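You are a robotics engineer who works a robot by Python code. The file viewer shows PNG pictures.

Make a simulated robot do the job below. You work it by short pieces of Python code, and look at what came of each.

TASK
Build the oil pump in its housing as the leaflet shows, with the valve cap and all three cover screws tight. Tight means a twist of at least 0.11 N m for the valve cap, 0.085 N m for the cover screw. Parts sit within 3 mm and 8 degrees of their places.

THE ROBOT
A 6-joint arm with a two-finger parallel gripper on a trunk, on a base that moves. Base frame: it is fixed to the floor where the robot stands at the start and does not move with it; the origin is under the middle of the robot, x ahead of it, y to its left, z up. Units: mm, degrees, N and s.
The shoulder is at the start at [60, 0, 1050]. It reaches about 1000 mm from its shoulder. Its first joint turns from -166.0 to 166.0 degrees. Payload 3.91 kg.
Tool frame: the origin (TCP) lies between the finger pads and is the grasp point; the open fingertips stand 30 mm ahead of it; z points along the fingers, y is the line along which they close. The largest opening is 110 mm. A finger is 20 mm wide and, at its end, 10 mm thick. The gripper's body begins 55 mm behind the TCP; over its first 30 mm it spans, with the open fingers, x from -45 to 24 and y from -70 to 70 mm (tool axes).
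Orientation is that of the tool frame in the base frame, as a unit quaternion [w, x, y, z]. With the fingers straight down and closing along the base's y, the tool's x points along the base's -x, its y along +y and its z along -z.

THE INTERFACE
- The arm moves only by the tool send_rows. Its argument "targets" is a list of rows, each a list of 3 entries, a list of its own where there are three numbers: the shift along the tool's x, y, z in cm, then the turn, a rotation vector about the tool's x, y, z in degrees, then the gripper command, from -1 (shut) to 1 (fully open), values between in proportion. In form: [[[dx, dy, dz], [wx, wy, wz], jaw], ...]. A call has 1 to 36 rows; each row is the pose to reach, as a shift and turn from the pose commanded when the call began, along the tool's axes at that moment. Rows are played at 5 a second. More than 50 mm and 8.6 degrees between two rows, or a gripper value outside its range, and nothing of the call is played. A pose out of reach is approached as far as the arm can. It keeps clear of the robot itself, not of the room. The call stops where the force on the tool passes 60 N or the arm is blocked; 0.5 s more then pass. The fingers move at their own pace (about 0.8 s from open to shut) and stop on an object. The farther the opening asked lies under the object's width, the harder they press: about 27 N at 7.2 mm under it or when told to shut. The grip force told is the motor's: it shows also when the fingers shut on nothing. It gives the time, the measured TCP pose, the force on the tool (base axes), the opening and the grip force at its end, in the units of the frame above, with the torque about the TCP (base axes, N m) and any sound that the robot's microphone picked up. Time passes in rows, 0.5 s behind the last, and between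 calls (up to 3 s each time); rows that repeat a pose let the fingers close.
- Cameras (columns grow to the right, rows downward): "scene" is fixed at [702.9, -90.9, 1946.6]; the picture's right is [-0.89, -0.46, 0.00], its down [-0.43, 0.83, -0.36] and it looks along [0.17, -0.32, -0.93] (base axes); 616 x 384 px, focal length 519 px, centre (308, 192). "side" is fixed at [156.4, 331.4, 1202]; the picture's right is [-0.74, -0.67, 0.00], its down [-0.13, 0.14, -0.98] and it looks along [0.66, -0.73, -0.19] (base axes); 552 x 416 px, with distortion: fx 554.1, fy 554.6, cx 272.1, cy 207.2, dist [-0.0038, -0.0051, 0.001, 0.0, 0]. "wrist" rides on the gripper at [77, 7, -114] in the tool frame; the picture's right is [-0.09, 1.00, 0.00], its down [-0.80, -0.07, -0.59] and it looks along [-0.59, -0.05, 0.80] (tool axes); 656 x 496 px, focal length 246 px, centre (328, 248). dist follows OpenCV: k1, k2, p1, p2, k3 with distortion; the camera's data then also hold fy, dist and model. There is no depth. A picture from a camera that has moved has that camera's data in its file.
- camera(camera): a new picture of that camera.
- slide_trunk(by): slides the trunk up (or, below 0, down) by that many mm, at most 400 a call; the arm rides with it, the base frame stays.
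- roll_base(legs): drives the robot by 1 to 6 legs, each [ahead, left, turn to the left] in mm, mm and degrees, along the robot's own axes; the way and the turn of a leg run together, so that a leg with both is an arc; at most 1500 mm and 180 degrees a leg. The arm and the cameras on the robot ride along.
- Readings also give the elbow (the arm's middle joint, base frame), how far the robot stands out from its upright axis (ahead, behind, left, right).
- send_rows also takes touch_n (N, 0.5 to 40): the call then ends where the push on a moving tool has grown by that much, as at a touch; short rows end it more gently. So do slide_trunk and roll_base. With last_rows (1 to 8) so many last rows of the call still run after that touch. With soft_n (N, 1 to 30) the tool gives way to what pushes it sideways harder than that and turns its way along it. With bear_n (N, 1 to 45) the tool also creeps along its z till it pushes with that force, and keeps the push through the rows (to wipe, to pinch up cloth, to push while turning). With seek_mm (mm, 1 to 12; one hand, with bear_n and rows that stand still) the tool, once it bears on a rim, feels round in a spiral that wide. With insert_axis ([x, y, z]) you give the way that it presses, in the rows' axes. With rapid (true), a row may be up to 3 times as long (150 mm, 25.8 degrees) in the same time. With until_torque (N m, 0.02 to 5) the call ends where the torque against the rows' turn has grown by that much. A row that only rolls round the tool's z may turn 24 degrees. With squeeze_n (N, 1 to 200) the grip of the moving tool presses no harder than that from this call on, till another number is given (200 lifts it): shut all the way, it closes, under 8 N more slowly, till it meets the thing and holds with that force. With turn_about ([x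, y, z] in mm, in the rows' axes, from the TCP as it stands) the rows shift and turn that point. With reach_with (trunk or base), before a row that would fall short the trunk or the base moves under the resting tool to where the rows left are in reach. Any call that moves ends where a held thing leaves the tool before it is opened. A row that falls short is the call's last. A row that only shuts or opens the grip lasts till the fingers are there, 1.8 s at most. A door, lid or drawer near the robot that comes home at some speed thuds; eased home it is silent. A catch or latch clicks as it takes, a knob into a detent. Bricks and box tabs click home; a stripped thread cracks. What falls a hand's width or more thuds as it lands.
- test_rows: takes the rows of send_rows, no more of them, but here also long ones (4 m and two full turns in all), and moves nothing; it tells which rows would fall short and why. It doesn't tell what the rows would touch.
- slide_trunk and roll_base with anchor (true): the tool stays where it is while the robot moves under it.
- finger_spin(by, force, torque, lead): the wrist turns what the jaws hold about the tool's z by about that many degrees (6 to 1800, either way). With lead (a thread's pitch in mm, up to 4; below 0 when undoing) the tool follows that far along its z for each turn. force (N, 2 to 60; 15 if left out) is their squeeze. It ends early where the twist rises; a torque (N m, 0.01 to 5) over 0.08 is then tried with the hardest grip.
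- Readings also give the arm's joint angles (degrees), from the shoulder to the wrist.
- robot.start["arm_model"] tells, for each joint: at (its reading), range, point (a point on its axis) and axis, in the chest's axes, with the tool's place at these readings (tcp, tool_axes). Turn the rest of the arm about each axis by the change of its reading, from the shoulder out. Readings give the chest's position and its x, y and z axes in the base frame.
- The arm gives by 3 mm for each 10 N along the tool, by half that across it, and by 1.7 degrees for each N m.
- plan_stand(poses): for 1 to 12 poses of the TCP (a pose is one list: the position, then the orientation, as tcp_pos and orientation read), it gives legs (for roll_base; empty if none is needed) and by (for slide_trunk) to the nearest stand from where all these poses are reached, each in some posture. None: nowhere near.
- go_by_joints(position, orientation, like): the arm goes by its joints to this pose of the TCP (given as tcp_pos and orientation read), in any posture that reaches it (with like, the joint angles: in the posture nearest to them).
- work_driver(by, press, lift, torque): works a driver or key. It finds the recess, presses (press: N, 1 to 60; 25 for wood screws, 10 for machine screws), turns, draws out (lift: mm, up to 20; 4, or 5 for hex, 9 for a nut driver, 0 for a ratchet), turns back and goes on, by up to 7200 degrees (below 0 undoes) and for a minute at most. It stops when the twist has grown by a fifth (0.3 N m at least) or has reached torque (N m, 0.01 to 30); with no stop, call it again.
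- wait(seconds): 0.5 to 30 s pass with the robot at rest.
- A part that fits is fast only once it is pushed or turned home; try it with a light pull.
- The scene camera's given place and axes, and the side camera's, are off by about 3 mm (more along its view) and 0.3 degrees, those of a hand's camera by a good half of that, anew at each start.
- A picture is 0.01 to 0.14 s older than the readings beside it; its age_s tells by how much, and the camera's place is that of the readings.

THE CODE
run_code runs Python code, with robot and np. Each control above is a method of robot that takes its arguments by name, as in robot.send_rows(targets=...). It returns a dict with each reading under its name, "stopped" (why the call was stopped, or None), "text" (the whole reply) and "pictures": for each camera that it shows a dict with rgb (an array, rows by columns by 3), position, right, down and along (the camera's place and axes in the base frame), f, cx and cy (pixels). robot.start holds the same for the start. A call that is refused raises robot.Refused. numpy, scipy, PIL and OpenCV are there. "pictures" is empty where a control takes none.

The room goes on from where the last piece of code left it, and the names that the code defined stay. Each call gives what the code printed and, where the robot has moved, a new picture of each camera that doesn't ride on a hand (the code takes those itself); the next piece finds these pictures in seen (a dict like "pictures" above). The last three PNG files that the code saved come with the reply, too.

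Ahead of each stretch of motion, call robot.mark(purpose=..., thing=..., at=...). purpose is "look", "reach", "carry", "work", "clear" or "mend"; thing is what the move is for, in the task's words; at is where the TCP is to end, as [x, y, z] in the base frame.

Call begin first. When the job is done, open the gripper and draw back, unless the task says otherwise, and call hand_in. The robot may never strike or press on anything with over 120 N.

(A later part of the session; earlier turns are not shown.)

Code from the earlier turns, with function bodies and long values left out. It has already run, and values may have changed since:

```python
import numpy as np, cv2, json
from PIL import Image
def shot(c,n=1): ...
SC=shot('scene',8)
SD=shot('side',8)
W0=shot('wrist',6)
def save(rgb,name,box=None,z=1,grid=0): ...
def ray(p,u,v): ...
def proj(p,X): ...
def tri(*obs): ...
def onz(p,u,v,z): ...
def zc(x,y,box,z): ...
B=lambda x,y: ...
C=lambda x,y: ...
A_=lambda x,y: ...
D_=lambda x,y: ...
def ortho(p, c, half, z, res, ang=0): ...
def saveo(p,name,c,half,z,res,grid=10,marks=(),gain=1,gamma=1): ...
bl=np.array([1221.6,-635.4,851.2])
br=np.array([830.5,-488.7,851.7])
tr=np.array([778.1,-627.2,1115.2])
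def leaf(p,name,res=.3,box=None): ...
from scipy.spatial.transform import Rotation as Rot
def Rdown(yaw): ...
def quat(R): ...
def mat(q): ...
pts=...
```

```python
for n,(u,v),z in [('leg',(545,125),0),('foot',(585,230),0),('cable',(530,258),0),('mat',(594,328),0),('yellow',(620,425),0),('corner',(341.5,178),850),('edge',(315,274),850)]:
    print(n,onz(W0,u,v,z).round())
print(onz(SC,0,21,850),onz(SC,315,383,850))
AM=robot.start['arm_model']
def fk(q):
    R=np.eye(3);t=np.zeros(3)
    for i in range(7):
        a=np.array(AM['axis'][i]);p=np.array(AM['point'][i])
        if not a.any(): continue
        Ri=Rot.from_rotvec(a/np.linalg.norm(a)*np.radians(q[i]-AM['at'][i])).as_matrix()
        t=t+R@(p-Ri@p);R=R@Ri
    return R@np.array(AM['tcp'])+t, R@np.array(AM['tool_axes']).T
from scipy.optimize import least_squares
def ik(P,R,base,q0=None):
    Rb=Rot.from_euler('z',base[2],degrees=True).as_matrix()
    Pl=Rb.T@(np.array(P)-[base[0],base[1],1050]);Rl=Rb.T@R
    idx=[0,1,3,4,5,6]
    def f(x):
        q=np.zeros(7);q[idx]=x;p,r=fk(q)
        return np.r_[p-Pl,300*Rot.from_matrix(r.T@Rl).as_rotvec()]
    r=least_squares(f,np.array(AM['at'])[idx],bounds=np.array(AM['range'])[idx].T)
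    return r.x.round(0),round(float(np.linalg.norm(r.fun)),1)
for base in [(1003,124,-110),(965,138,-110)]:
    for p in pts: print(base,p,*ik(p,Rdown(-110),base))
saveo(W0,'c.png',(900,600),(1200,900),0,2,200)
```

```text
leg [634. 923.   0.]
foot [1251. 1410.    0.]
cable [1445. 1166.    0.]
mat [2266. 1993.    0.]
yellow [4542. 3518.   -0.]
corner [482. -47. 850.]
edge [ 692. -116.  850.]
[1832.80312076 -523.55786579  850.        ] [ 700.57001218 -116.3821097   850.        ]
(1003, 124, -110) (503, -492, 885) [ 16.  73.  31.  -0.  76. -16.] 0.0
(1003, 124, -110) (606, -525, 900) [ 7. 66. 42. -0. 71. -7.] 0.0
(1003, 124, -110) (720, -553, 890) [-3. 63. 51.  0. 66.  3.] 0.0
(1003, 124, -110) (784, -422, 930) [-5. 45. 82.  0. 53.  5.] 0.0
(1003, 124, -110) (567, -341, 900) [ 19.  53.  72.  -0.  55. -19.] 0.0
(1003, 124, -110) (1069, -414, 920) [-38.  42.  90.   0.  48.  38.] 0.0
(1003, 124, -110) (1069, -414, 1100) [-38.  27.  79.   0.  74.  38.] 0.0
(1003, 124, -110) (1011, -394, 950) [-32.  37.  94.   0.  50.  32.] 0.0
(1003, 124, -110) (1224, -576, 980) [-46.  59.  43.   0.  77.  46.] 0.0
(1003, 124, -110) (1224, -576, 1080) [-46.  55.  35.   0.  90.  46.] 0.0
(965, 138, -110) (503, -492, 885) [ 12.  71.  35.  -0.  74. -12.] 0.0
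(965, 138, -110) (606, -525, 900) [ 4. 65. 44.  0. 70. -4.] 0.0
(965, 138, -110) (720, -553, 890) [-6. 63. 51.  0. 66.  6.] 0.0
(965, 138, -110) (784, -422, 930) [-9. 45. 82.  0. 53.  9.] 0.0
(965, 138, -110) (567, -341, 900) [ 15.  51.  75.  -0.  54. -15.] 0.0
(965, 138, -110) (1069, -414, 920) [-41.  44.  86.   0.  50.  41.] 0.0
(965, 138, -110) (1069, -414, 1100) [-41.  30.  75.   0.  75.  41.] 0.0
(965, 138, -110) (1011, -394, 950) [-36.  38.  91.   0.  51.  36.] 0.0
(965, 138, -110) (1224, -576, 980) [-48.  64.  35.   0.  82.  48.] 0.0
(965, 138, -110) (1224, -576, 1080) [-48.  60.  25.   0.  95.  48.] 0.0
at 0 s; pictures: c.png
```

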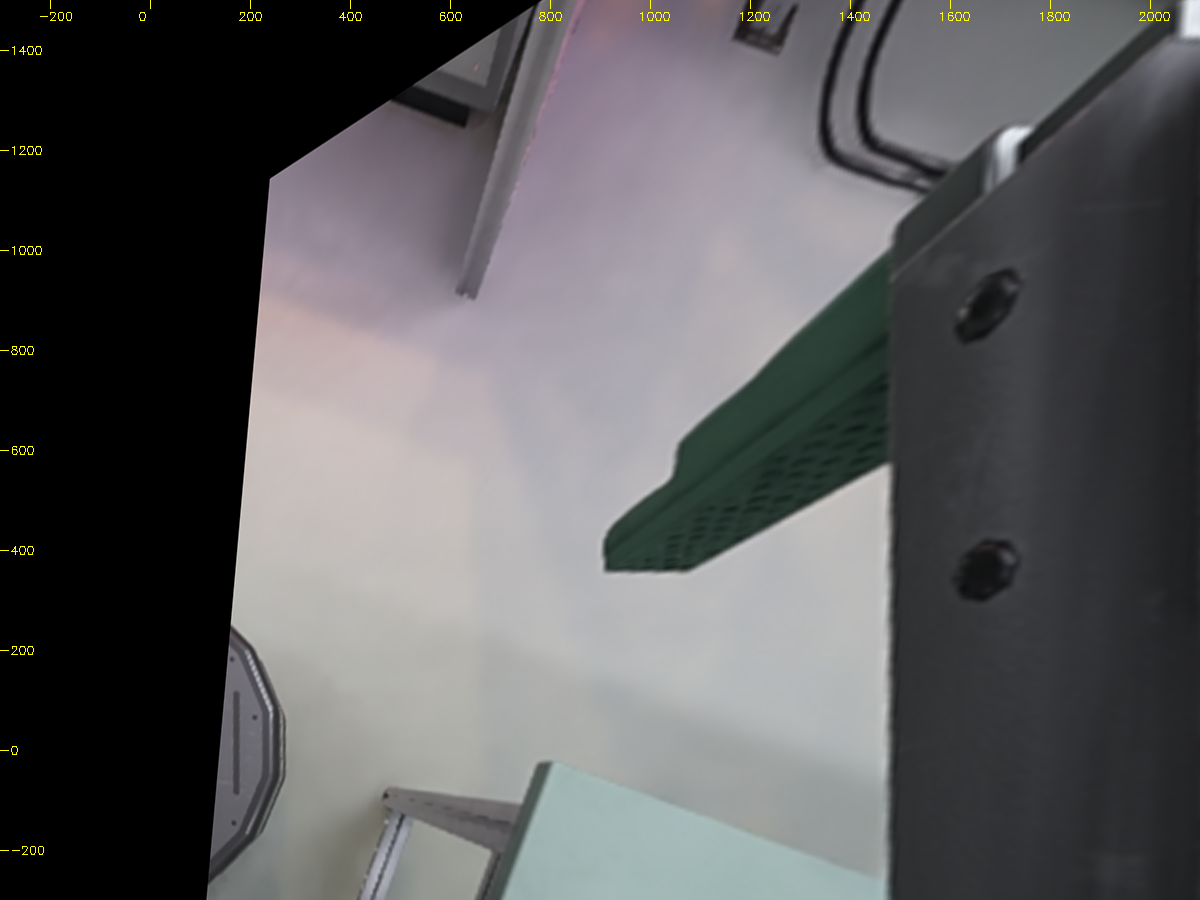

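```python
def brief(r):
    print({k:r.get(k) for k in ['time_s','tcp_pos','contact_force','ft_torque','grip_width','finger_force','stopped']})
def twist_to(cur,goal):
    th=np.radians(goal[2]-cur[2]);h=np.radians(cur[2])
    d=np.array([[np.cos(h),np.sin(h)],[-np.sin(h),np.cos(h)]])@(np.array(goal[:2])-cur[:2])
    V=np.array([[np.sin(th),-(1-np.cos(th))],[1-np.cos(th),np.sin(th)]])/th
    v=np.linalg.solve(V,d);return [float(v[0]),float(v[1]),float(np.degrees(th))]
goal=[1003,124,-110]
robot.mark(purpose='reach',thing='outer rotor',at=[805,-237,1135])
leg=twist_to(robot.start['robot x, y, heading'],goal);print(leg)
r=robot.roll_base(legs=[[x/3 for x in leg]]);cur=r['robot x, y, heading'];print(cur,r['stopped'])
if r['stopped'] is None:
    leg=twist_to(cur,goal);print(leg)
    if np.hypot(cur[0]-281,cur[1]-268)<40:
        r=robot.roll_base(legs=[leg])
print(r['text'])
W1=shot('wrist',3);save(W1['rgb'],'a.png',None,2)
```

```text
[551.0345981847844, 1046.29890572345, -109.9]
[279.4, 274.1, -36.4] None
[378.31664985122745, 696.2232772941085, -73.60000000000001]
time_s: 6.9
tcp_pos: [791.1, -244.4, 1134.6]
orientation: [0.0, 0.824, 0.567, 0.0]
contact_force: [-0.5, -1.0, 1.0]
ft_torque: [0.03, 0.01, -0.02]
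grip_width: 110.1
finger_force: 0.1
joint angles: [-0.5, 8.2, 0.0, 96.9, 0.0, 75.0, 0.5]
elbow: [967.6, 46.9, 1479.5]
trunk travel left (down, up): [-465.0, 75.0]
robot x, y, heading: [996.8, 113.9, -111.1]
stands out: [452.0, 280.0, 280.0, 280.0]
chest position: [994.9, 114.5, 1049.9]
chest axes: [[-0.3563, -0.9344, -0.0001], [0.9344, -0.3563, 0.0003], [-0.0003, 0.0, 1.0]]
cut short: leg 1
at 7 s; pictures: scene, side, a.png
```

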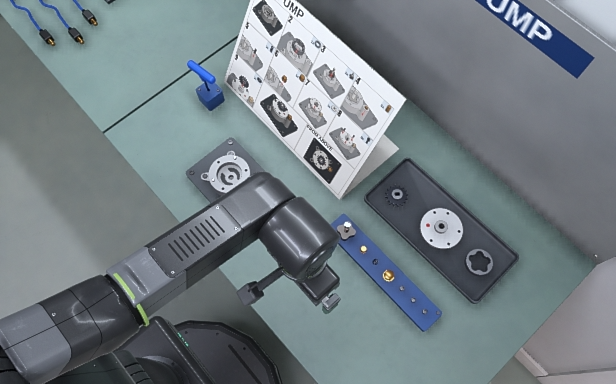

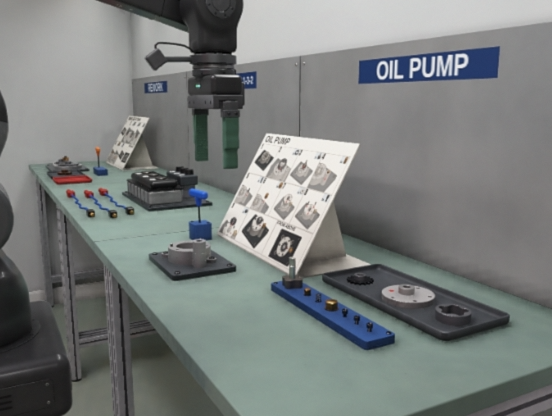

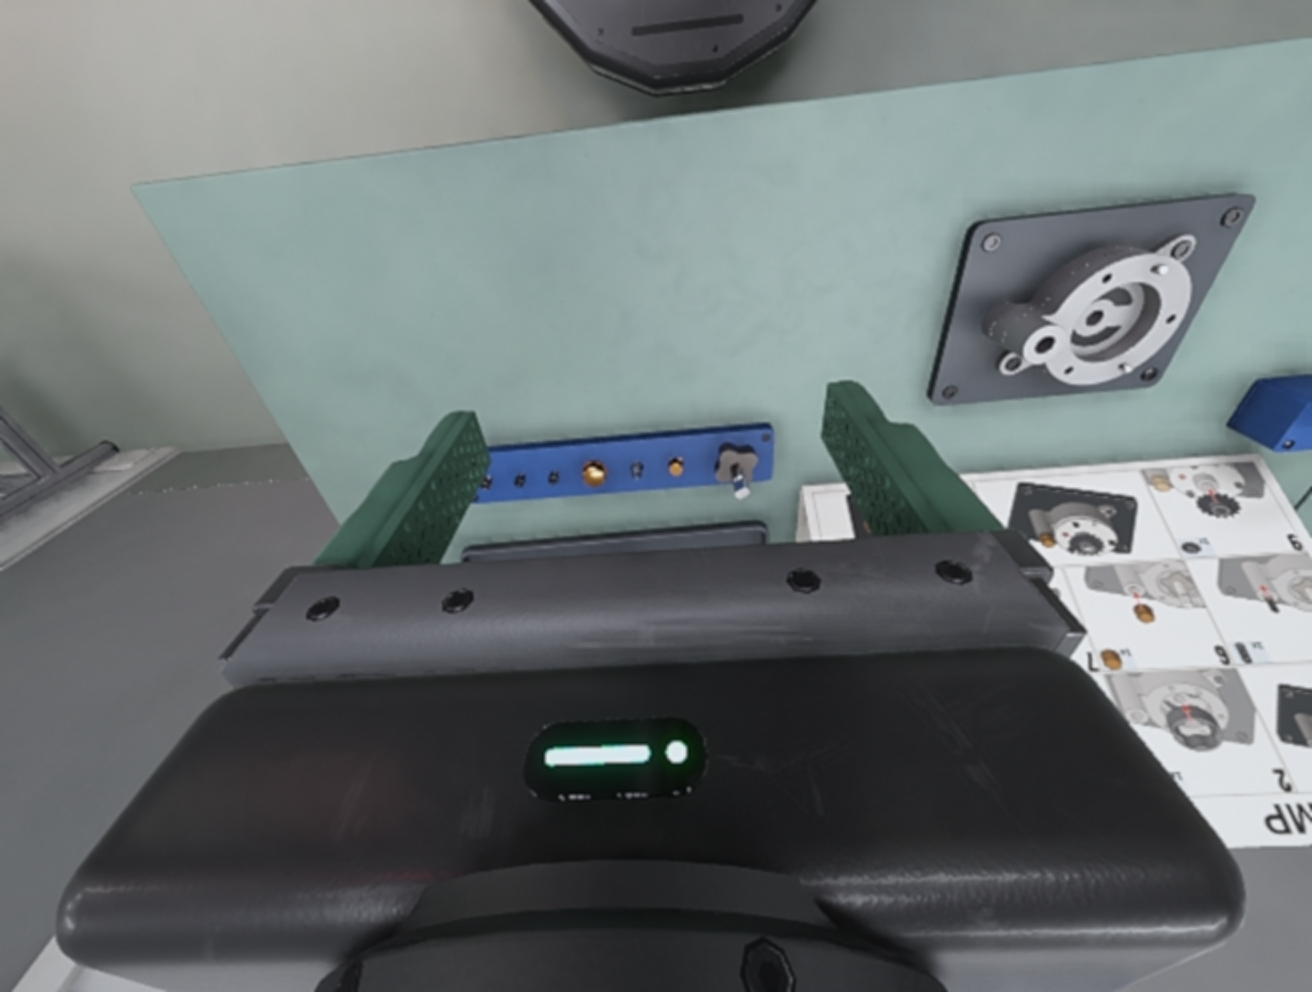

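```python
print(r['stopped'], [k for k in r])
W1=shot('wrist',10); print({k:v for k,v in W1.items() if k!='rgb'})
leaf(W1,'a.png',.2,(0,0,260,280))
leaf(W1,'b.png',.08,(120,175,200,255))
leaf(SC,'c.png',.1,(120,175,290,255))
```

```text
None ['stopped', 'text', 'time_s', 'tcp_pos', 'orientation', 'contact_force', 'ft_torque', 'grip_width', 'finger_force', 'joint angles', 'elbow', 'trunk travel left (down, up)', 'robot x, y, heading', 'stands out', 'chest position', 'chest axes', 'cut short', 'pictures']
{'position': array([ 825. , -174.7, 1249.9]), 'right': array([ 8.993e-01, -4.373e-01,  3.000e-04]), 'down': array([-0.3517, -0.7227,  0.595 ]), 'along': array([-0.26  , -0.5352, -0.8037]), 'f': 246.0, 'cx': 328.0, 'cy': 248.0, 'age_s': 0.034}
at 7 s; pictures: a.png, b.png, c.png
```

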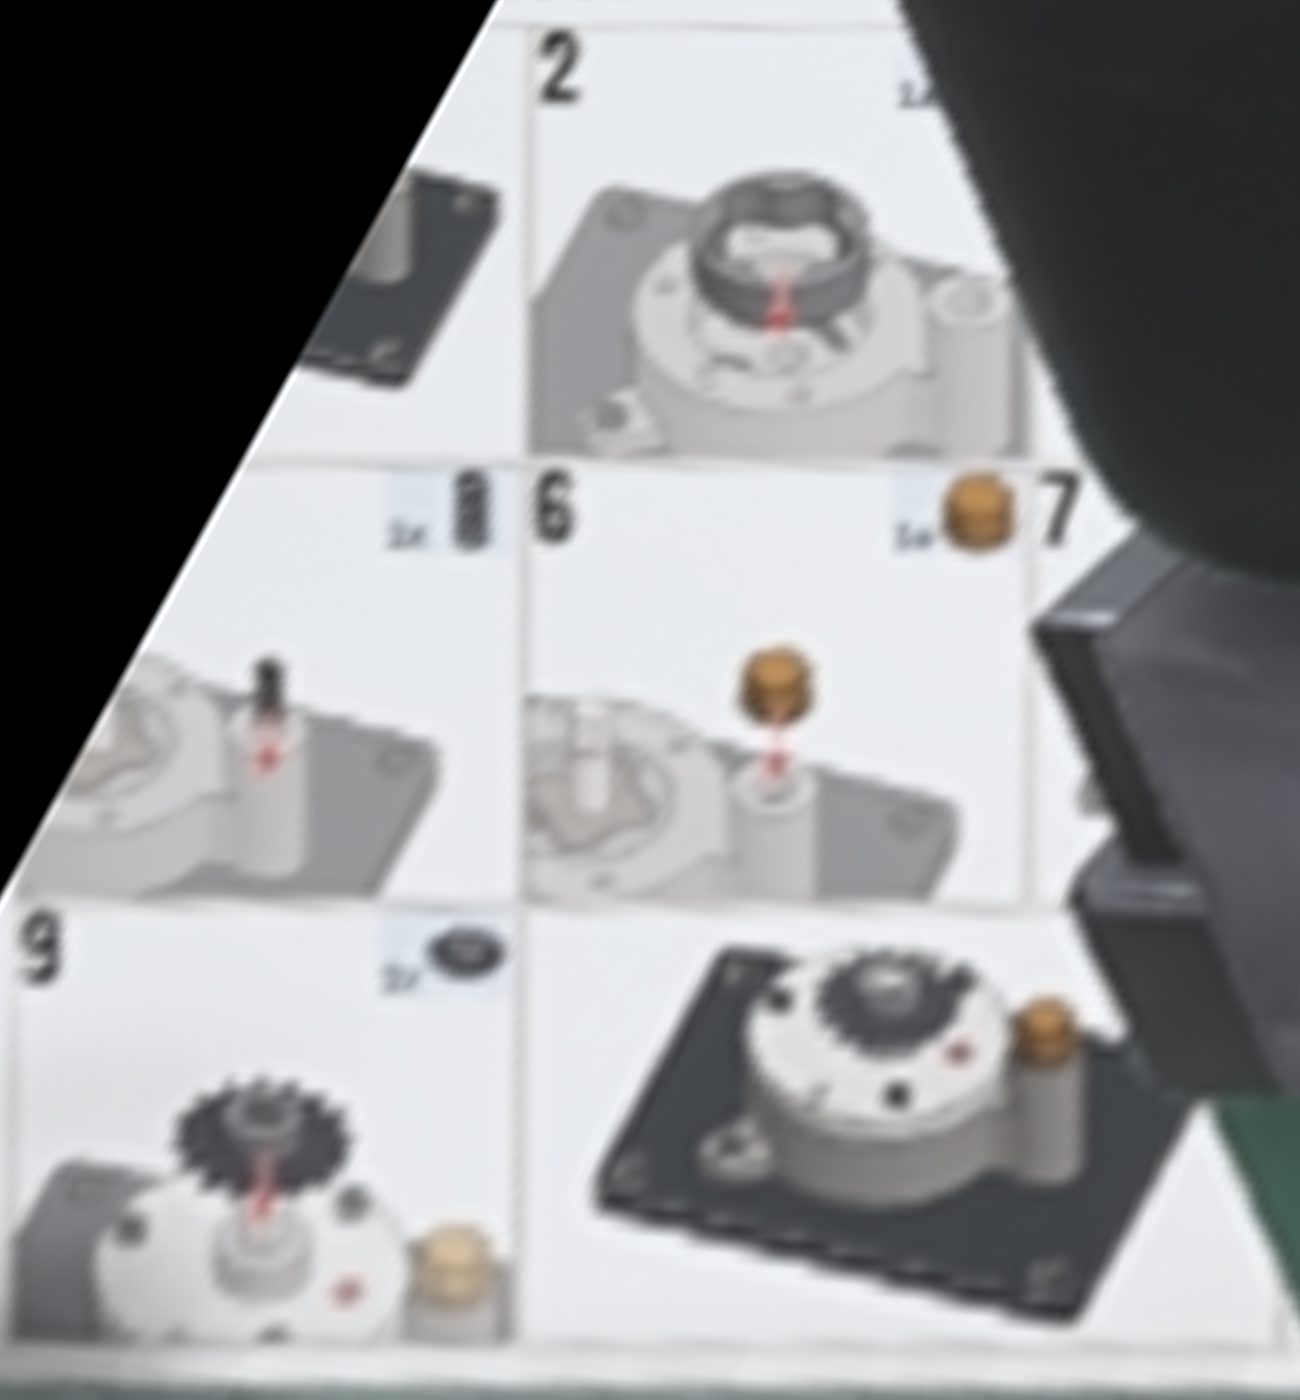

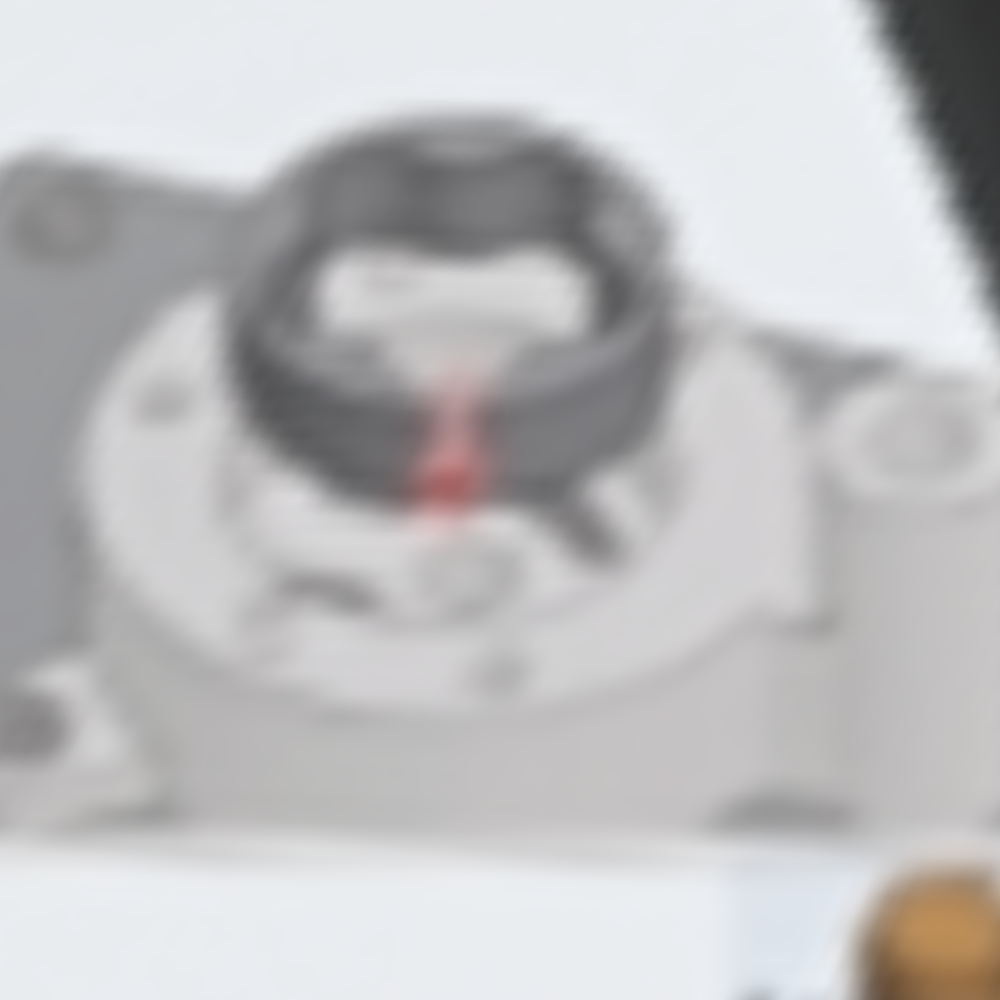

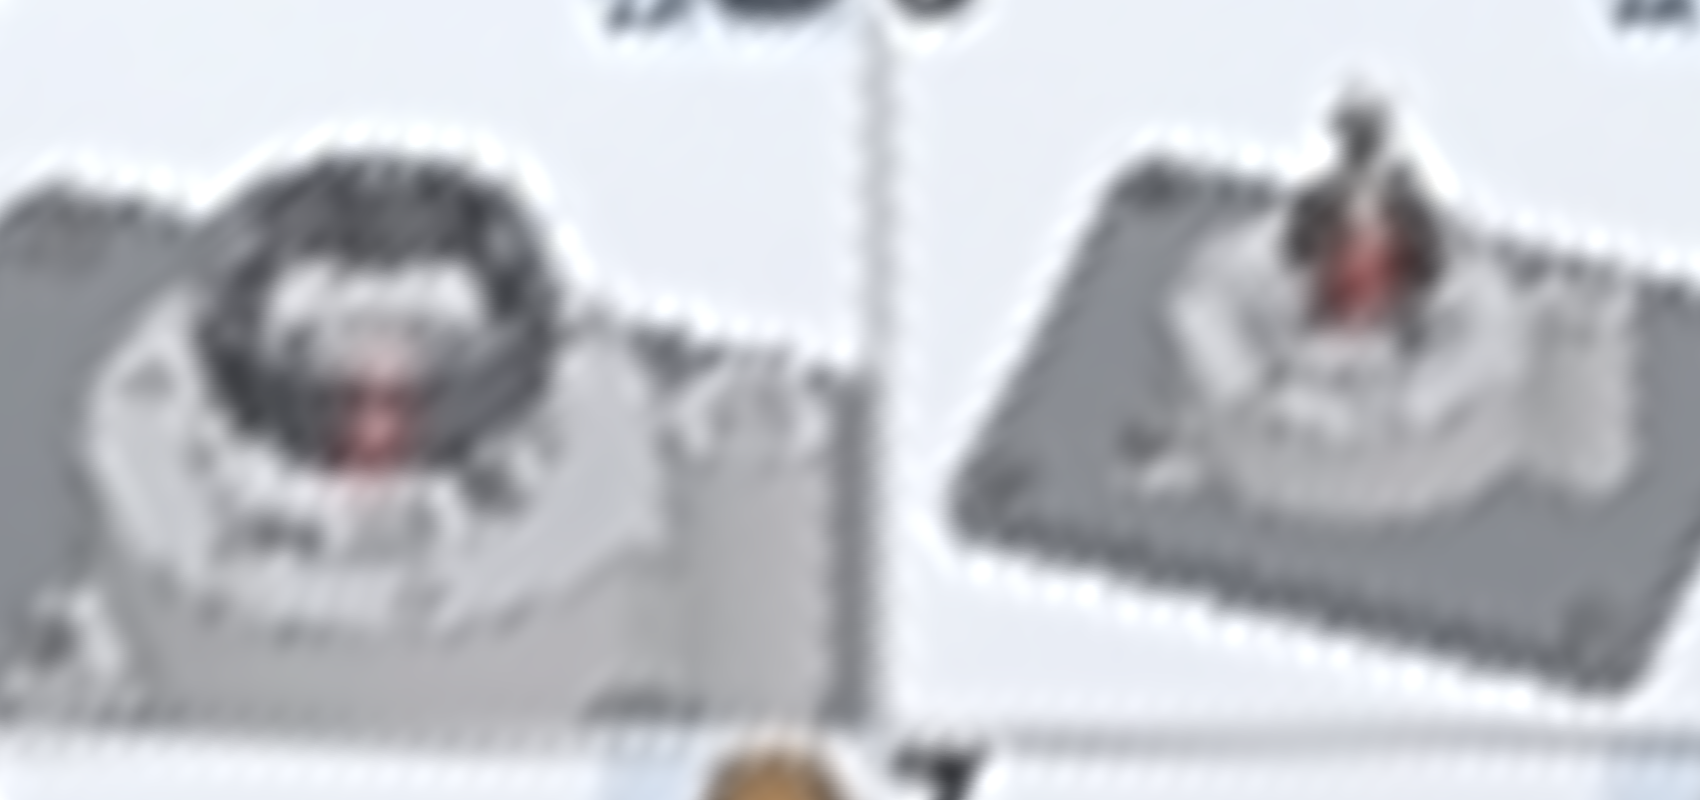

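```python
a=saveo(W1,None,(1060,-412),(62,55),891,.16,10);b=saveo(SC,None,(1060,-412),(62,55),891,.16,10)
save(np.hstack([a,b]),'a.png')
a=saveo(W0,None,(503,-492),(40,40),870,.12,10);b=saveo(SC,None,(503,-492),(40,40),870,.12,10)
save(np.hstack([a,b]),'b.png')
save(W1['rgb'],'c.png',(200,180,460,280),6,10)
```

```text
at 7 s; pictures: a.png, b.png, c.png
```

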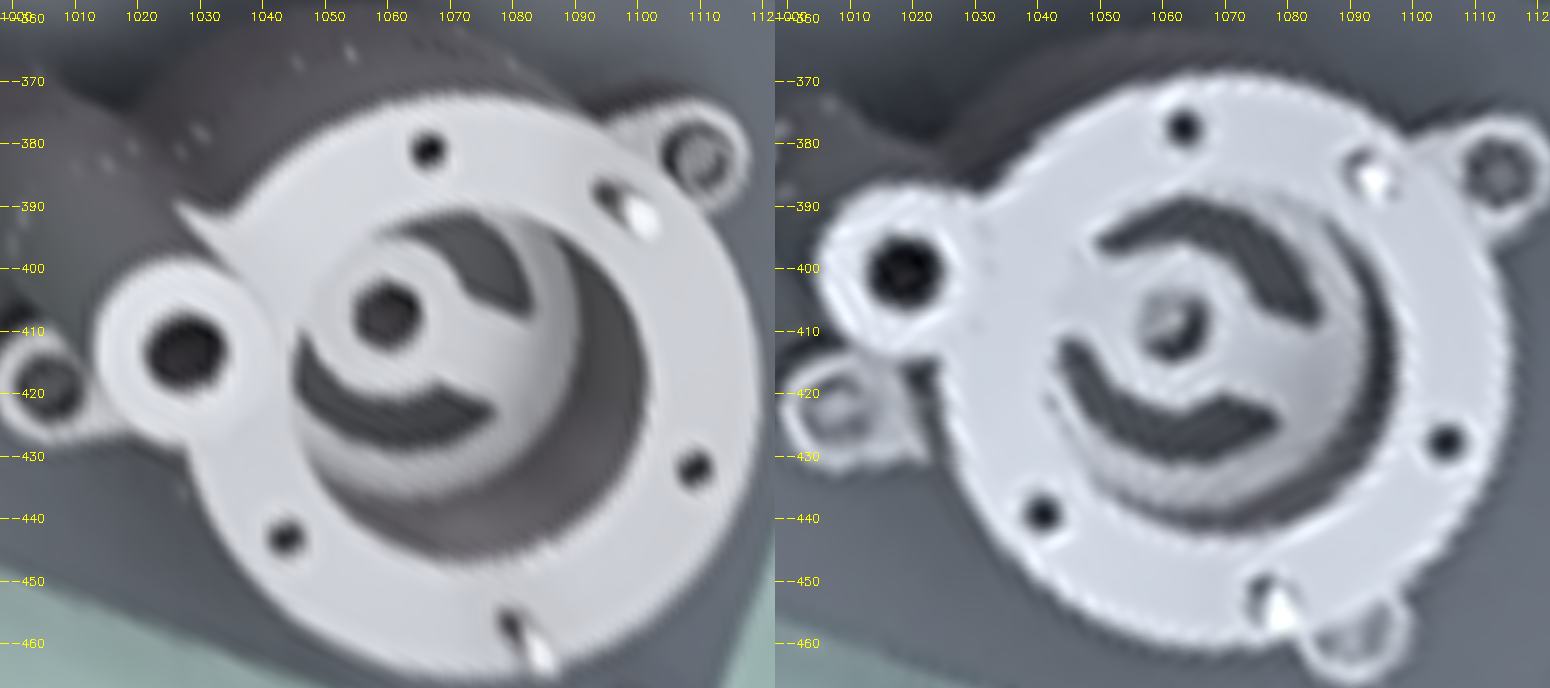

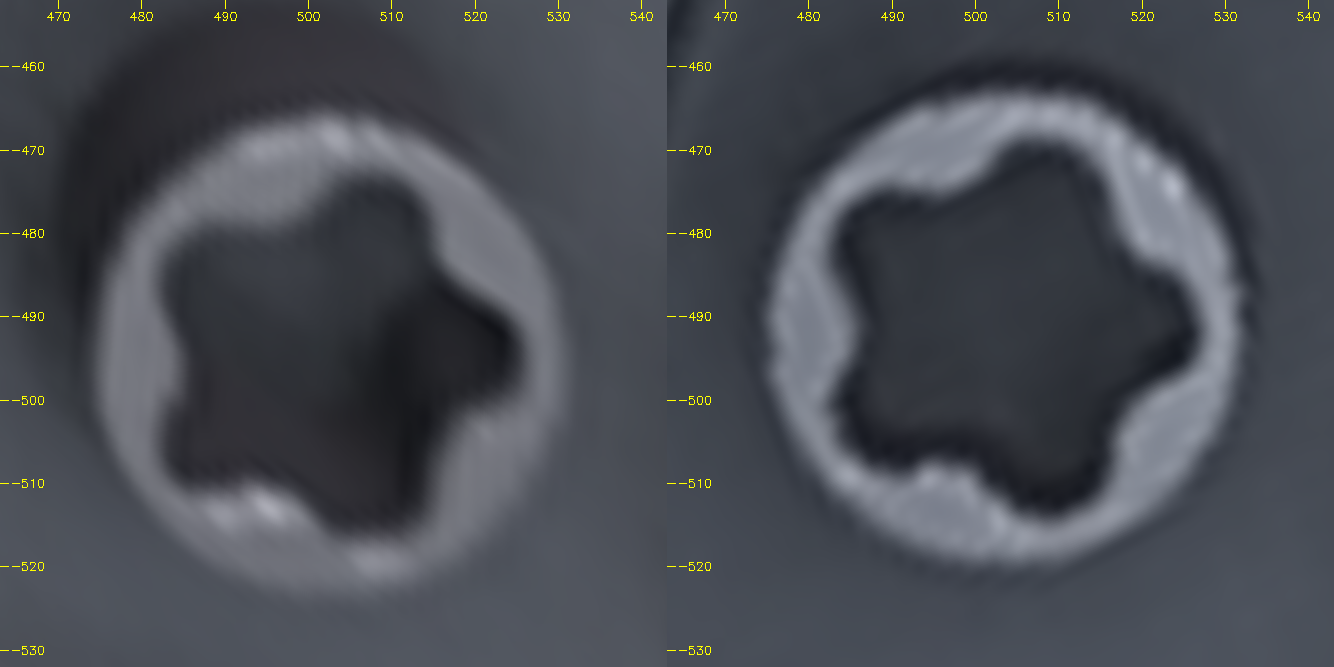

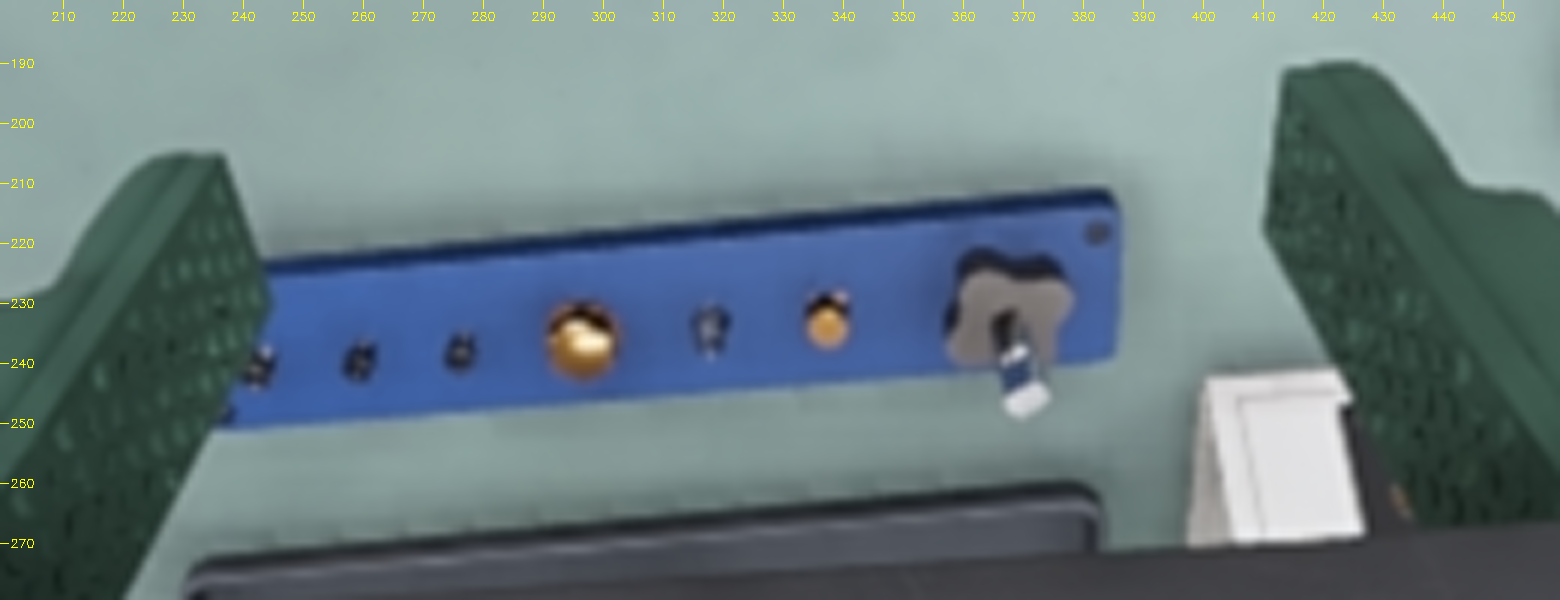

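```python
from scipy.interpolate import PchipInterpolator
S={'r':r,'w':110.0}; LOG=[]
def yawof(R): return float(np.degrees(np.arctan2(-R[0,1],R[1,1])))
def wrap(a): return (a+180)%360-180
def pose():
    r=S['r'];return np.array(r['tcp_pos'],float),mat(r['orientation'])
def curyaw():
    q=S['r']['joint angles'];y=yawof(pose()[1]);y0=S['r']['robot x, y, heading'][2]-q[0]-q[6]
    return y0+wrap(y-y0)
def upd(r,full=False):
    S['r']=r;LOG.append({k:v for k,v in r.items() if k!='pictures'})
    std={'text','time_s','tcp_pos','orientation','contact_force','ft_torque','grip_width','finger_force','joint angles','elbow','trunk travel left (down, up)','robot x, y, heading','stands out','chest position','chest axes','pictures'}
    R=pose()[1]
    print('t',r['time_s'],'p',r['tcp_pos'],'yaw %.1f'%curyaw(),'tilt',np.degrees(R[:2,2]).round(2),'F',r['contact_force'],'T',r['ft_torque'],'w',r['grip_width'],'ff',r['finger_force'],'q7',r['joint angles'][6],{k:v for k,v in r.items() if k not in std and v is not None})
    return r
jaw=lambda w: float(np.clip(w/55-1,-1,1))
def mkrows(Ps,Ys,Ws,P0=None,R0=None):
    if P0 is None: P0,R0=pose()
    rows=[]
    for P,y,w in zip(Ps,Ys,Ws):
        rv=Rot.from_matrix(R0.T@Rdown(y)).as_rotvec(degrees=True)
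        rows.append([(R0.T@(np.array(P)-P0)/10).tolist(),rv.tolist(),jaw(w)])
    return rows
def plan(wps,yaw=None,w=None,v=42,ywin=(0,1),wwin=(0,.8),nmin=2,rad=60):
    P0,R0=pose();y0=curyaw();yaw=y0 if yaw is None else yaw;w0=S['w'];w=w0 if w is None else w
    K=[P0]+[np.array(p,float) for p in wps];D=[K[0]]
    for i in range(1,len(K)-1):
        a,b,c=K[i-1:i+2];la,lc=np.linalg.norm(a-b),np.linalg.norm(c-b)
        p=b+(a-b)/la*min(rad,la*.5);q=b+(c-b)/lc*min(rad,lc*.5)
        D+=[(1-t)**2*p+2*t*(1-t)*b+t*t*q for t in np.linspace(0,1,15)]
    D=np.array(D+[K[-1]]);s=np.r_[0,np.cumsum(np.linalg.norm(np.diff(D,axis=0),axis=1)+1e-9)];L=s[-1]
    for n in range(nmin,200):
        t=(np.arange(n)+.5);sp=np.minimum(1,np.minimum(t,n-t)/min(3,n/2));u=np.cumsum(sp)/sp.sum()
        Ps=np.stack([np.interp(u*L,s,D[:,k]) for k in range(3)],1)
        f=lambda win:np.clip((u-win[0])/(win[1]-win[0]),0,1)
        Ys=y0+(yaw-y0)*f(ywin);Ws=w0+(w-w0)*f(wwin)
        if L*sp.max()/sp.sum()<=v and np.abs(np.diff(np.r_[y0,Ys])).max()<=8.3:break
    return Ps,Ys,Ws
def go(wps,yaw=None,w=None,v=42,ywin=(0,1),wwin=(0,.8),nmin=2,rad=60,**kw):
    if np.ndim(wps)==1: wps=[wps]
    Ps,Ys,Ws=plan(wps,yaw,w,v,ywin,wwin,nmin,rad)
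    assert len(Ps)<=36,len(Ps)
    r=robot.send_rows(targets=mkrows(Ps,Ys,Ws),**kw);S['w']=float(Ws[-1])
    return upd(r)
def grip(w,**kw):
    S['w']=w;return upd(robot.send_rows(targets=[[[0,0,0],[0,0,0],jaw(w)]],**kw))
PICS={}
def wr(name,n=6):
    p=shot('wrist',n);p['r']=LOG[-1];PICS[name]=p
    P=np.array(LOG[-1]['tcp_pos']);R=mat(LOG[-1]['orientation'])
    print(name,'cam in tool',(R.T@(p['position']-P)).round(2));return p
upd(r);W1['r']=LOG[-1];PICS['W1']=W1;W0['r']={k:v for k,v in robot.start.items() if k!='pictures'};PICS['W0']=W0
robot.mark(purpose='reach',thing='outer rotor',at=[503,-493,894])
r=go([(520,-478,1010),(503,-493,945)],yaw=-123,w=76)
print(list(r['pictures']))
p=wr('or1');save(p['rgb'],'a.png',(128,60,528,300),3.5,20)
saveo(p,'b.png',(503,-492),(40,40),870,.1,10)
```

```text
t 6.9 p [791.1, -244.4, 1134.6] yaw -110.9 tilt [0. 0.] F [-0.5, -1.0, 1.0] T [0.03, 0.01, -0.02] w 110.1 ff 0.1 q7 0.5 {'cut short': 'leg 1'}
t 10.2 p [503.5, -492.6, 944.2] yaw -122.8 tilt [ 0.01 -0.26] F [0.4, -0.8, -1.1] T [0.02, 0.01, 0.02] w 77.2 ff 0.1 q7 -2.8 {"joints allow a turn about the tool's z of": [170.0, -170.0]}
[]
or1 cam in tool [  76.74    6.16 -114.87]
at 10 s; pictures: scene, side, a.png, b.png
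```

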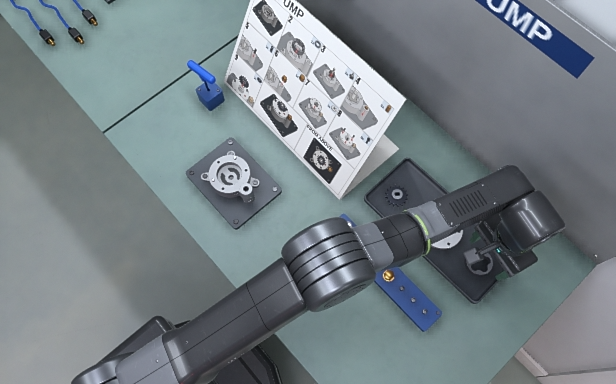

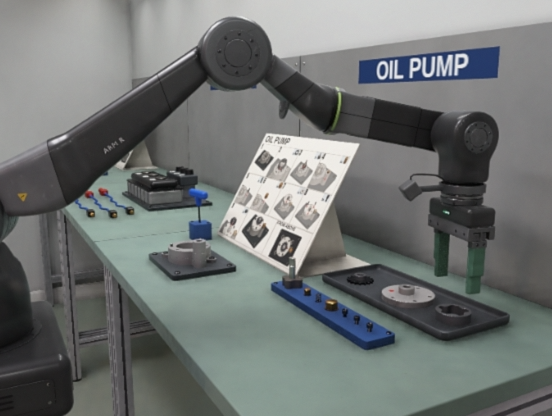

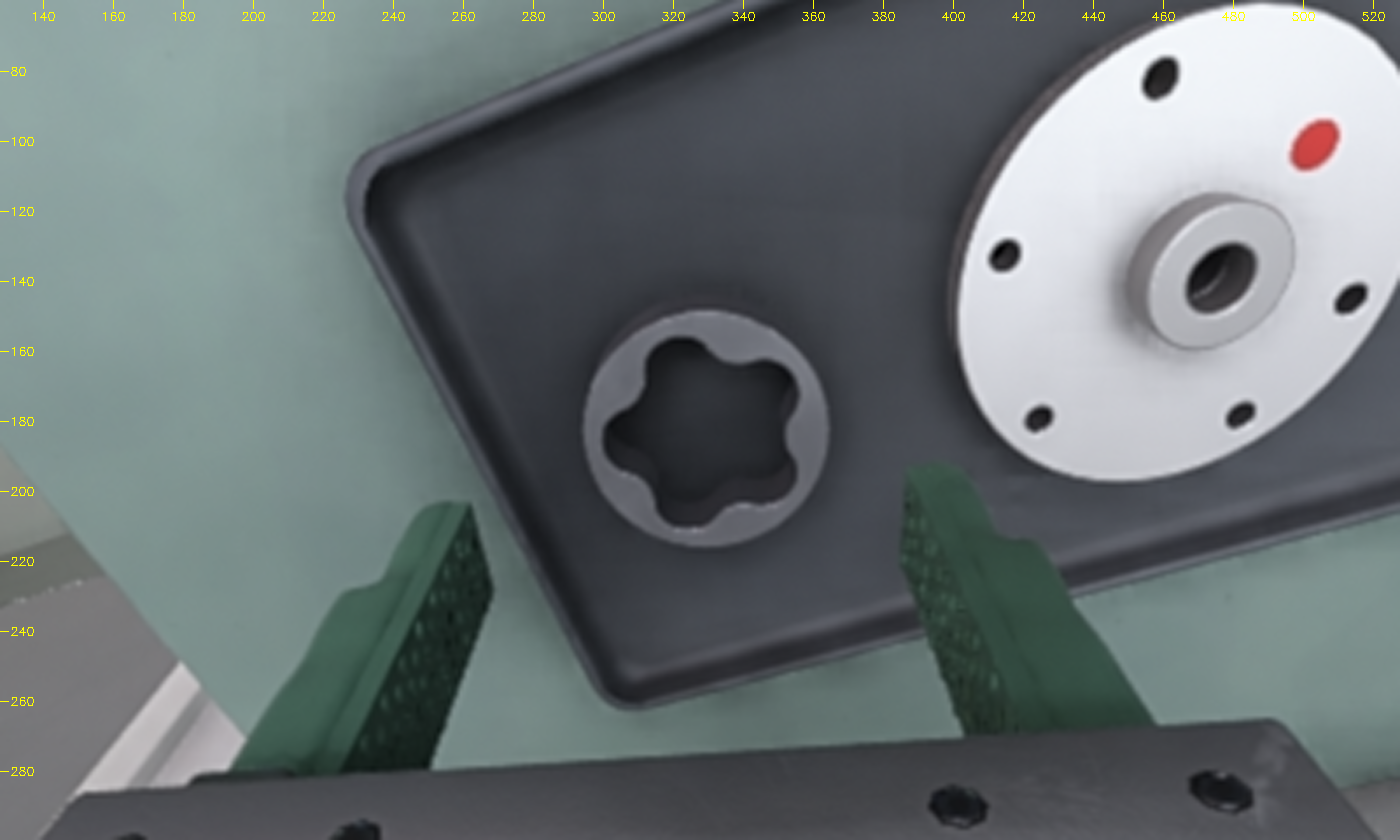

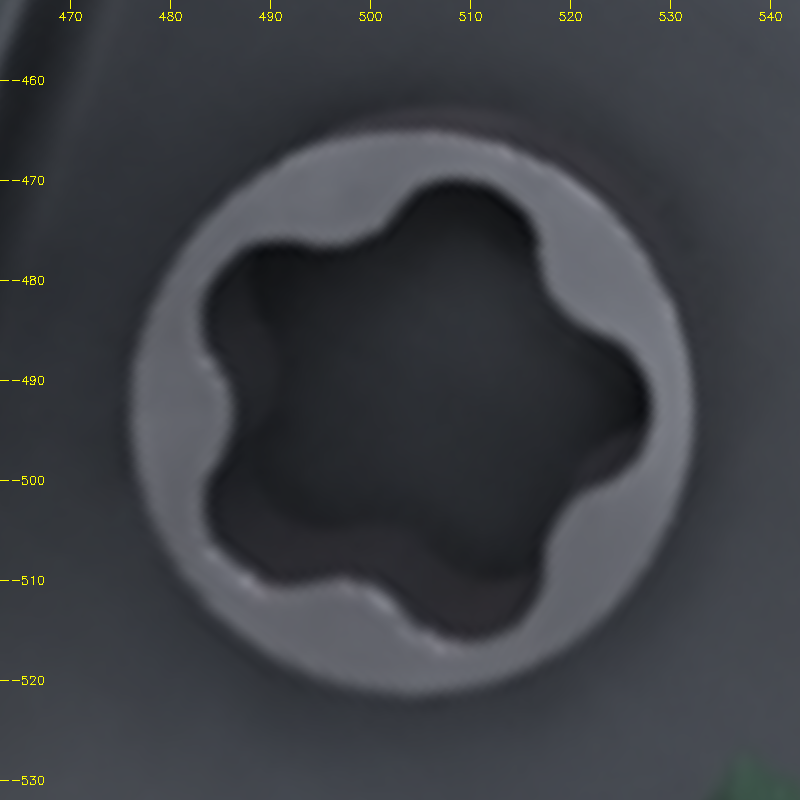

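```python
from scipy.ndimage import map_coordinates, gaussian_filter1d
def samp(p,P,ch=None):
    uv=proj(p,P);im=np.asarray(p['rgb'],float)
    im=im.mean(2) if ch is None else im@np.array(ch,float)
    return map_coordinates(im,[uv[...,1],uv[...,0]],order=3,mode='nearest')
def edges(p,c,z,r0,dr,sign=0,angs=None,ch=None):
    A=np.radians(np.arange(0,360,4) if angs is None else np.asarray(angs));rs=np.arange(-dr,dr+1e-6,.05)
    RR=np.atleast_1d(r0)[:,None]*np.ones((len(A),1))+rs[None]
    P=np.stack([c[0]+RR*np.cos(A)[:,None],c[1]+RR*np.sin(A)[:,None],np.full(RR.shape,z)],-1)
    g=gaussian_filter1d(samp(p,P,ch),3,axis=1,order=1,mode='nearest');g=np.abs(g) if sign==0 else g*sign
    k=g.argmax(1);i=np.arange(len(A));return A,RR[i,k],g[i,k]
def circ(p,c,z,r0,dr=1.5,sign=0,angs=None,ch=None,fixr=False):
    x=np.array([c[0],c[1],r0],float)
    for it in range(4):
        A,R,g=edges(p,x[:2],z,x[2],dr,sign,angs,ch)
        Q=x[:2]+R[:,None]*np.c_[np.cos(A),np.sin(A)]
        f=lambda x:np.linalg.norm(Q-x[:2],axis=1)-(r0 if fixr else x[2])
        o=least_squares(f,x,loss='cauchy',f_scale=.15);x=o.x
    return np.r_[x,np.median(np.abs(o.fun))].round(2)
def phase(p,c,z,r0,dr,n,sign=0,angs=None,ch=None):
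    A,R,g=edges(p,c,z,r0,dr,sign,np.arange(0,360,2) if angs is None else angs,ch)
    Q=np.array(c[:2])+R[:,None]*np.c_[np.cos(A),np.sin(A)]
    h=np.mean((R-R.mean())*np.exp(1j*n*A))
    def f(x):
        d=Q-x[:2];a=np.arctan2(d[:,1],d[:,0])-np.radians(x[2])
        return np.hypot(*d.T)-x[3]-x[4]*np.cos(n*a)-x[5]*np.cos(2*n*a)
    o=least_squares(f,[c[0],c[1],np.degrees(np.angle(h))/n,r0,2*abs(h),0],loss='cauchy',f_scale=.2)
    return np.r_[o.x,np.median(np.abs(o.fun))].round(2)
np.set_printoptions(suppress=True,linewidth=160)
for n,q in [('or1',p),('W0',W0),('SC',SC)]:
    c=circ(q,(504,-493),870,28,3,-1);print(n,c,phase(q,c,870,21,5,5,1))
def toolcam(p):
    P=np.array(p['r']['tcp_pos']);R=mat(p['r']['orientation']);q=dict(p)
    q['position']=R.T@(p['position']-P)
    for k in ['right','down','along']: q[k]=R.T@p[k]
    return q
for n in PICS:
    q=toolcam(PICS[n]);print(n,q['position'].round(2),q['right'].round(4),q['down'].round(4),q['along'].round(4))
    rr=PICS[n]['r'];pp,RR=fk(rr['joint angles']);Rc=np.array(rr['chest axes']).T
    print('   fk',(Rc@pp+rr['chest position']).round(1),rr['tcp_pos'],rr['chest position'],rr['robot x, y, heading'],rr['orientation'])
a=np.hstack([W1['rgb'][180:240,215:265],W1['rgb'][180:240,390:440]]);b=np.hstack([p['rgb'][180:240,240:290],p['rgb'][180:240,365:415]])
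save(np.vstack([a,b]),'a.png',None,10)
saveo(p,'b.png',(604,-525),(52,52),865.5,.1,10)
```

```text
or1 [ 504.22 -493.17   28.09    0.05] [ 504.28 -493.15    0.94   21.19    3.1    -0.29    0.14]
W0 [ 502.43 -494.82   28.1     0.24] [ 502.4  -494.98    0.91   20.56    3.11   -0.16    0.28]
SC [ 503.51 -491.28   28.02    0.15] [ 503.42 -491.45    0.95   21.07    3.11   -0.39    0.17]
W1 [  77.21    6.76 -115.3 ] [-0.0871  0.9962 -0.0003] [-0.8007 -0.0702 -0.595 ] [-0.5928 -0.0516  0.8037]
   fk [ 792.2 -243.  1135.8] [791.1, -244.4, 1134.6] [994.9, 114.5, 1049.9] [996.8, 113.9, -111.1] [0.0, 0.824, 0.567, 0.0]
W0 [  76.39    6.15 -114.7 ] [-0.0897  0.9959 -0.0005] [-0.8018 -0.0725 -0.5932] [-0.5909 -0.0529  0.805 ]
   fk [ 407.6  -62.5 1136. ] [407.1, -62.1, 1135.3] [1.0, -0.5, 1050.2] [1.5, -2.1, -0.1] [0.0, -0.001, 1.0, 0.0]
or1 [  76.74    6.16 -114.87] [-0.0853  0.9963 -0.0003] [-0.8011 -0.0688 -0.5944] [-0.5923 -0.0506  0.8042]
   fk [ 503.5 -493.7  945. ] [503.5, -492.6, 944.2] [993.6, 111.4, 1050.1] [996.8, 114.0, -111.1] [0.002, 0.878, 0.479, -0.001]
at 10 s; pictures: a.png, b.png
```

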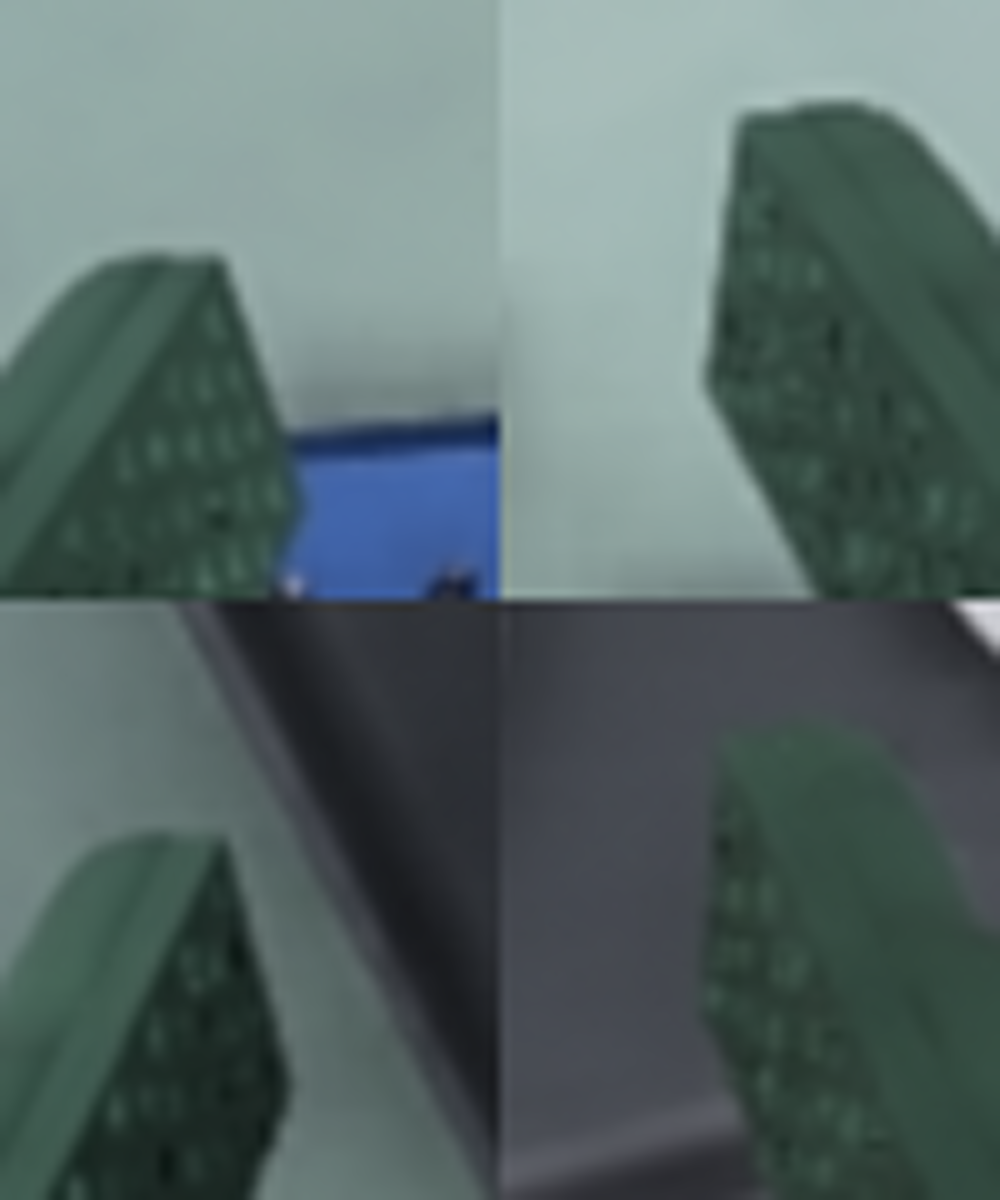

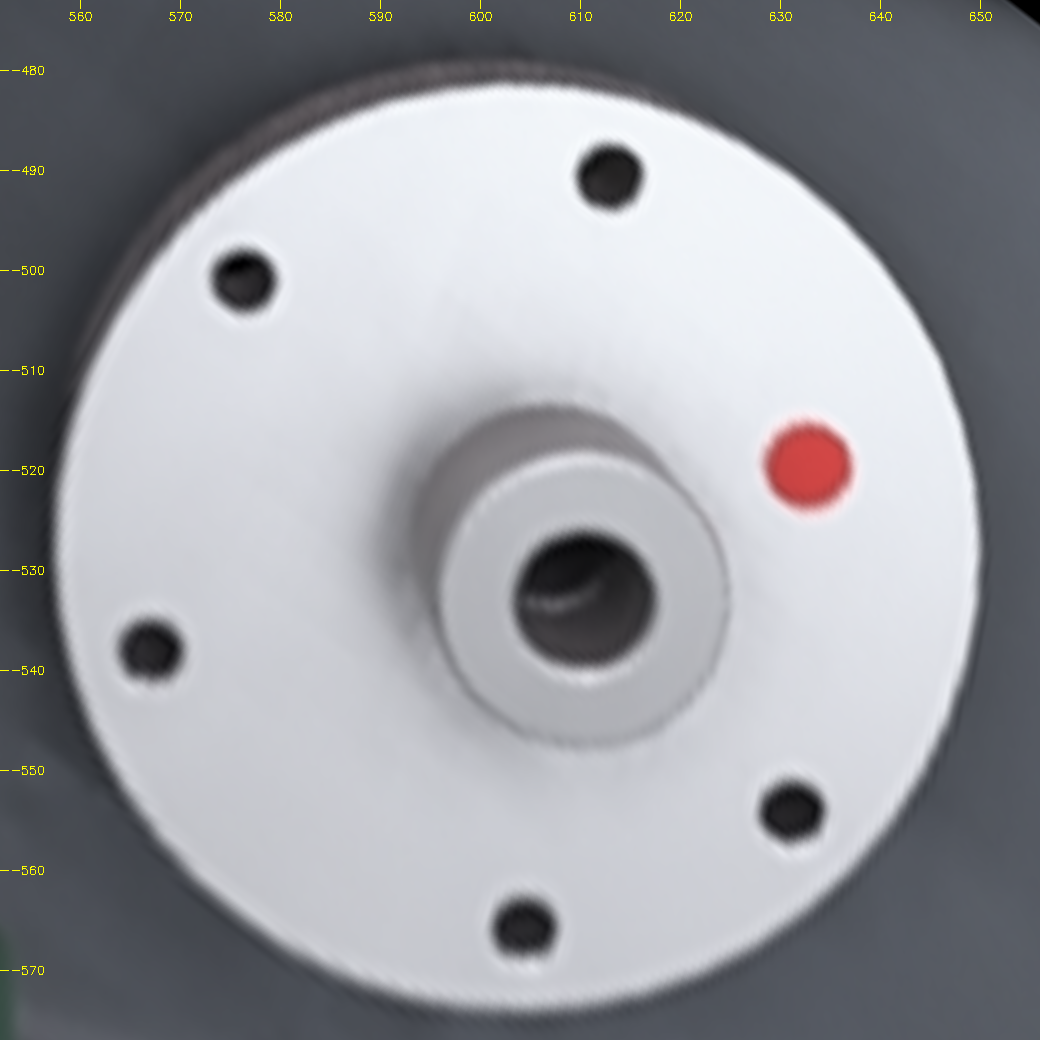

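```python
for i in range(3):
    w=robot.camera(camera='wrist');q=w['pictures']['wrist'];print([k for k in w],q['position'],q['right'],q['along'])
print(p['position'])
az,ti=np.radians(5),np.radians(36.45)
al=np.array([-np.sin(ti)*np.cos(az),-np.sin(ti)*np.sin(az),np.cos(ti)]);ri=np.array([-np.sin(az),np.cos(az),0]);dn=np.cross(al,ri)
RM=np.c_[ri,dn,al];CM=np.array([76.8,6.7,-114.2])
TC=dict(position=CM,right=ri,down=dn,along=al,f=246.,cx=328.,cy=248.)
obs=[(215+22.2-.5,180+25.6-.5),(215+30.5-.5,180+50.5-.5),(390+23.7-.5,180+11.6-.5),(390+20.4-.5,180+38.2-.5),(240+22.6-.5,180+23.5-.5),(240+29.2-.5,180+48.8-.5),(365+21.7-.5,180+13.6-.5),(365+19.9-.5,180+40-.5)]
for o in obs: print(np.round(o,1),onz(TC,*o,30).round(2))
```

```text
['stopped', 'text', 'taken', 'pictures'] [ 550.2 -430.9 1058.8] [ 0.7916 -0.611   0.0032] [-0.363  -0.4743 -0.8021]
['stopped', 'text', 'taken', 'pictures'] [ 550.2 -430.9 1058.8] [ 0.7916 -0.611   0.0032] [-0.363  -0.4743 -0.8021]
['stopped', 'text', 'taken', 'pictures'] [ 550.2 -430.9 1058.8] [ 0.7916 -0.611   0.0032] [-0.363  -0.4743 -0.8021]
[ 550.2 -430.9 1058.8]
[236.7 205.1] [ 10.13 -58.3   30.  ]
[245. 230.] [ -8.89 -58.4   30.  ]
[413.2 191.1] [ 9.94 54.08 30.  ]
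[409.9 217.7] [-9.   54.11 30.  ]
[262.1 203. ] [ 10.16 -41.6   30.  ]
[268.7 228.3] [ -8.96 -41.76  30.  ]
[386.2 193.1] [10.06 37.41 30.  ]
[384.4 219.5] [-8.91 37.21 30.  ]
at 10 s; pictures: none, as the robot has not moved
```

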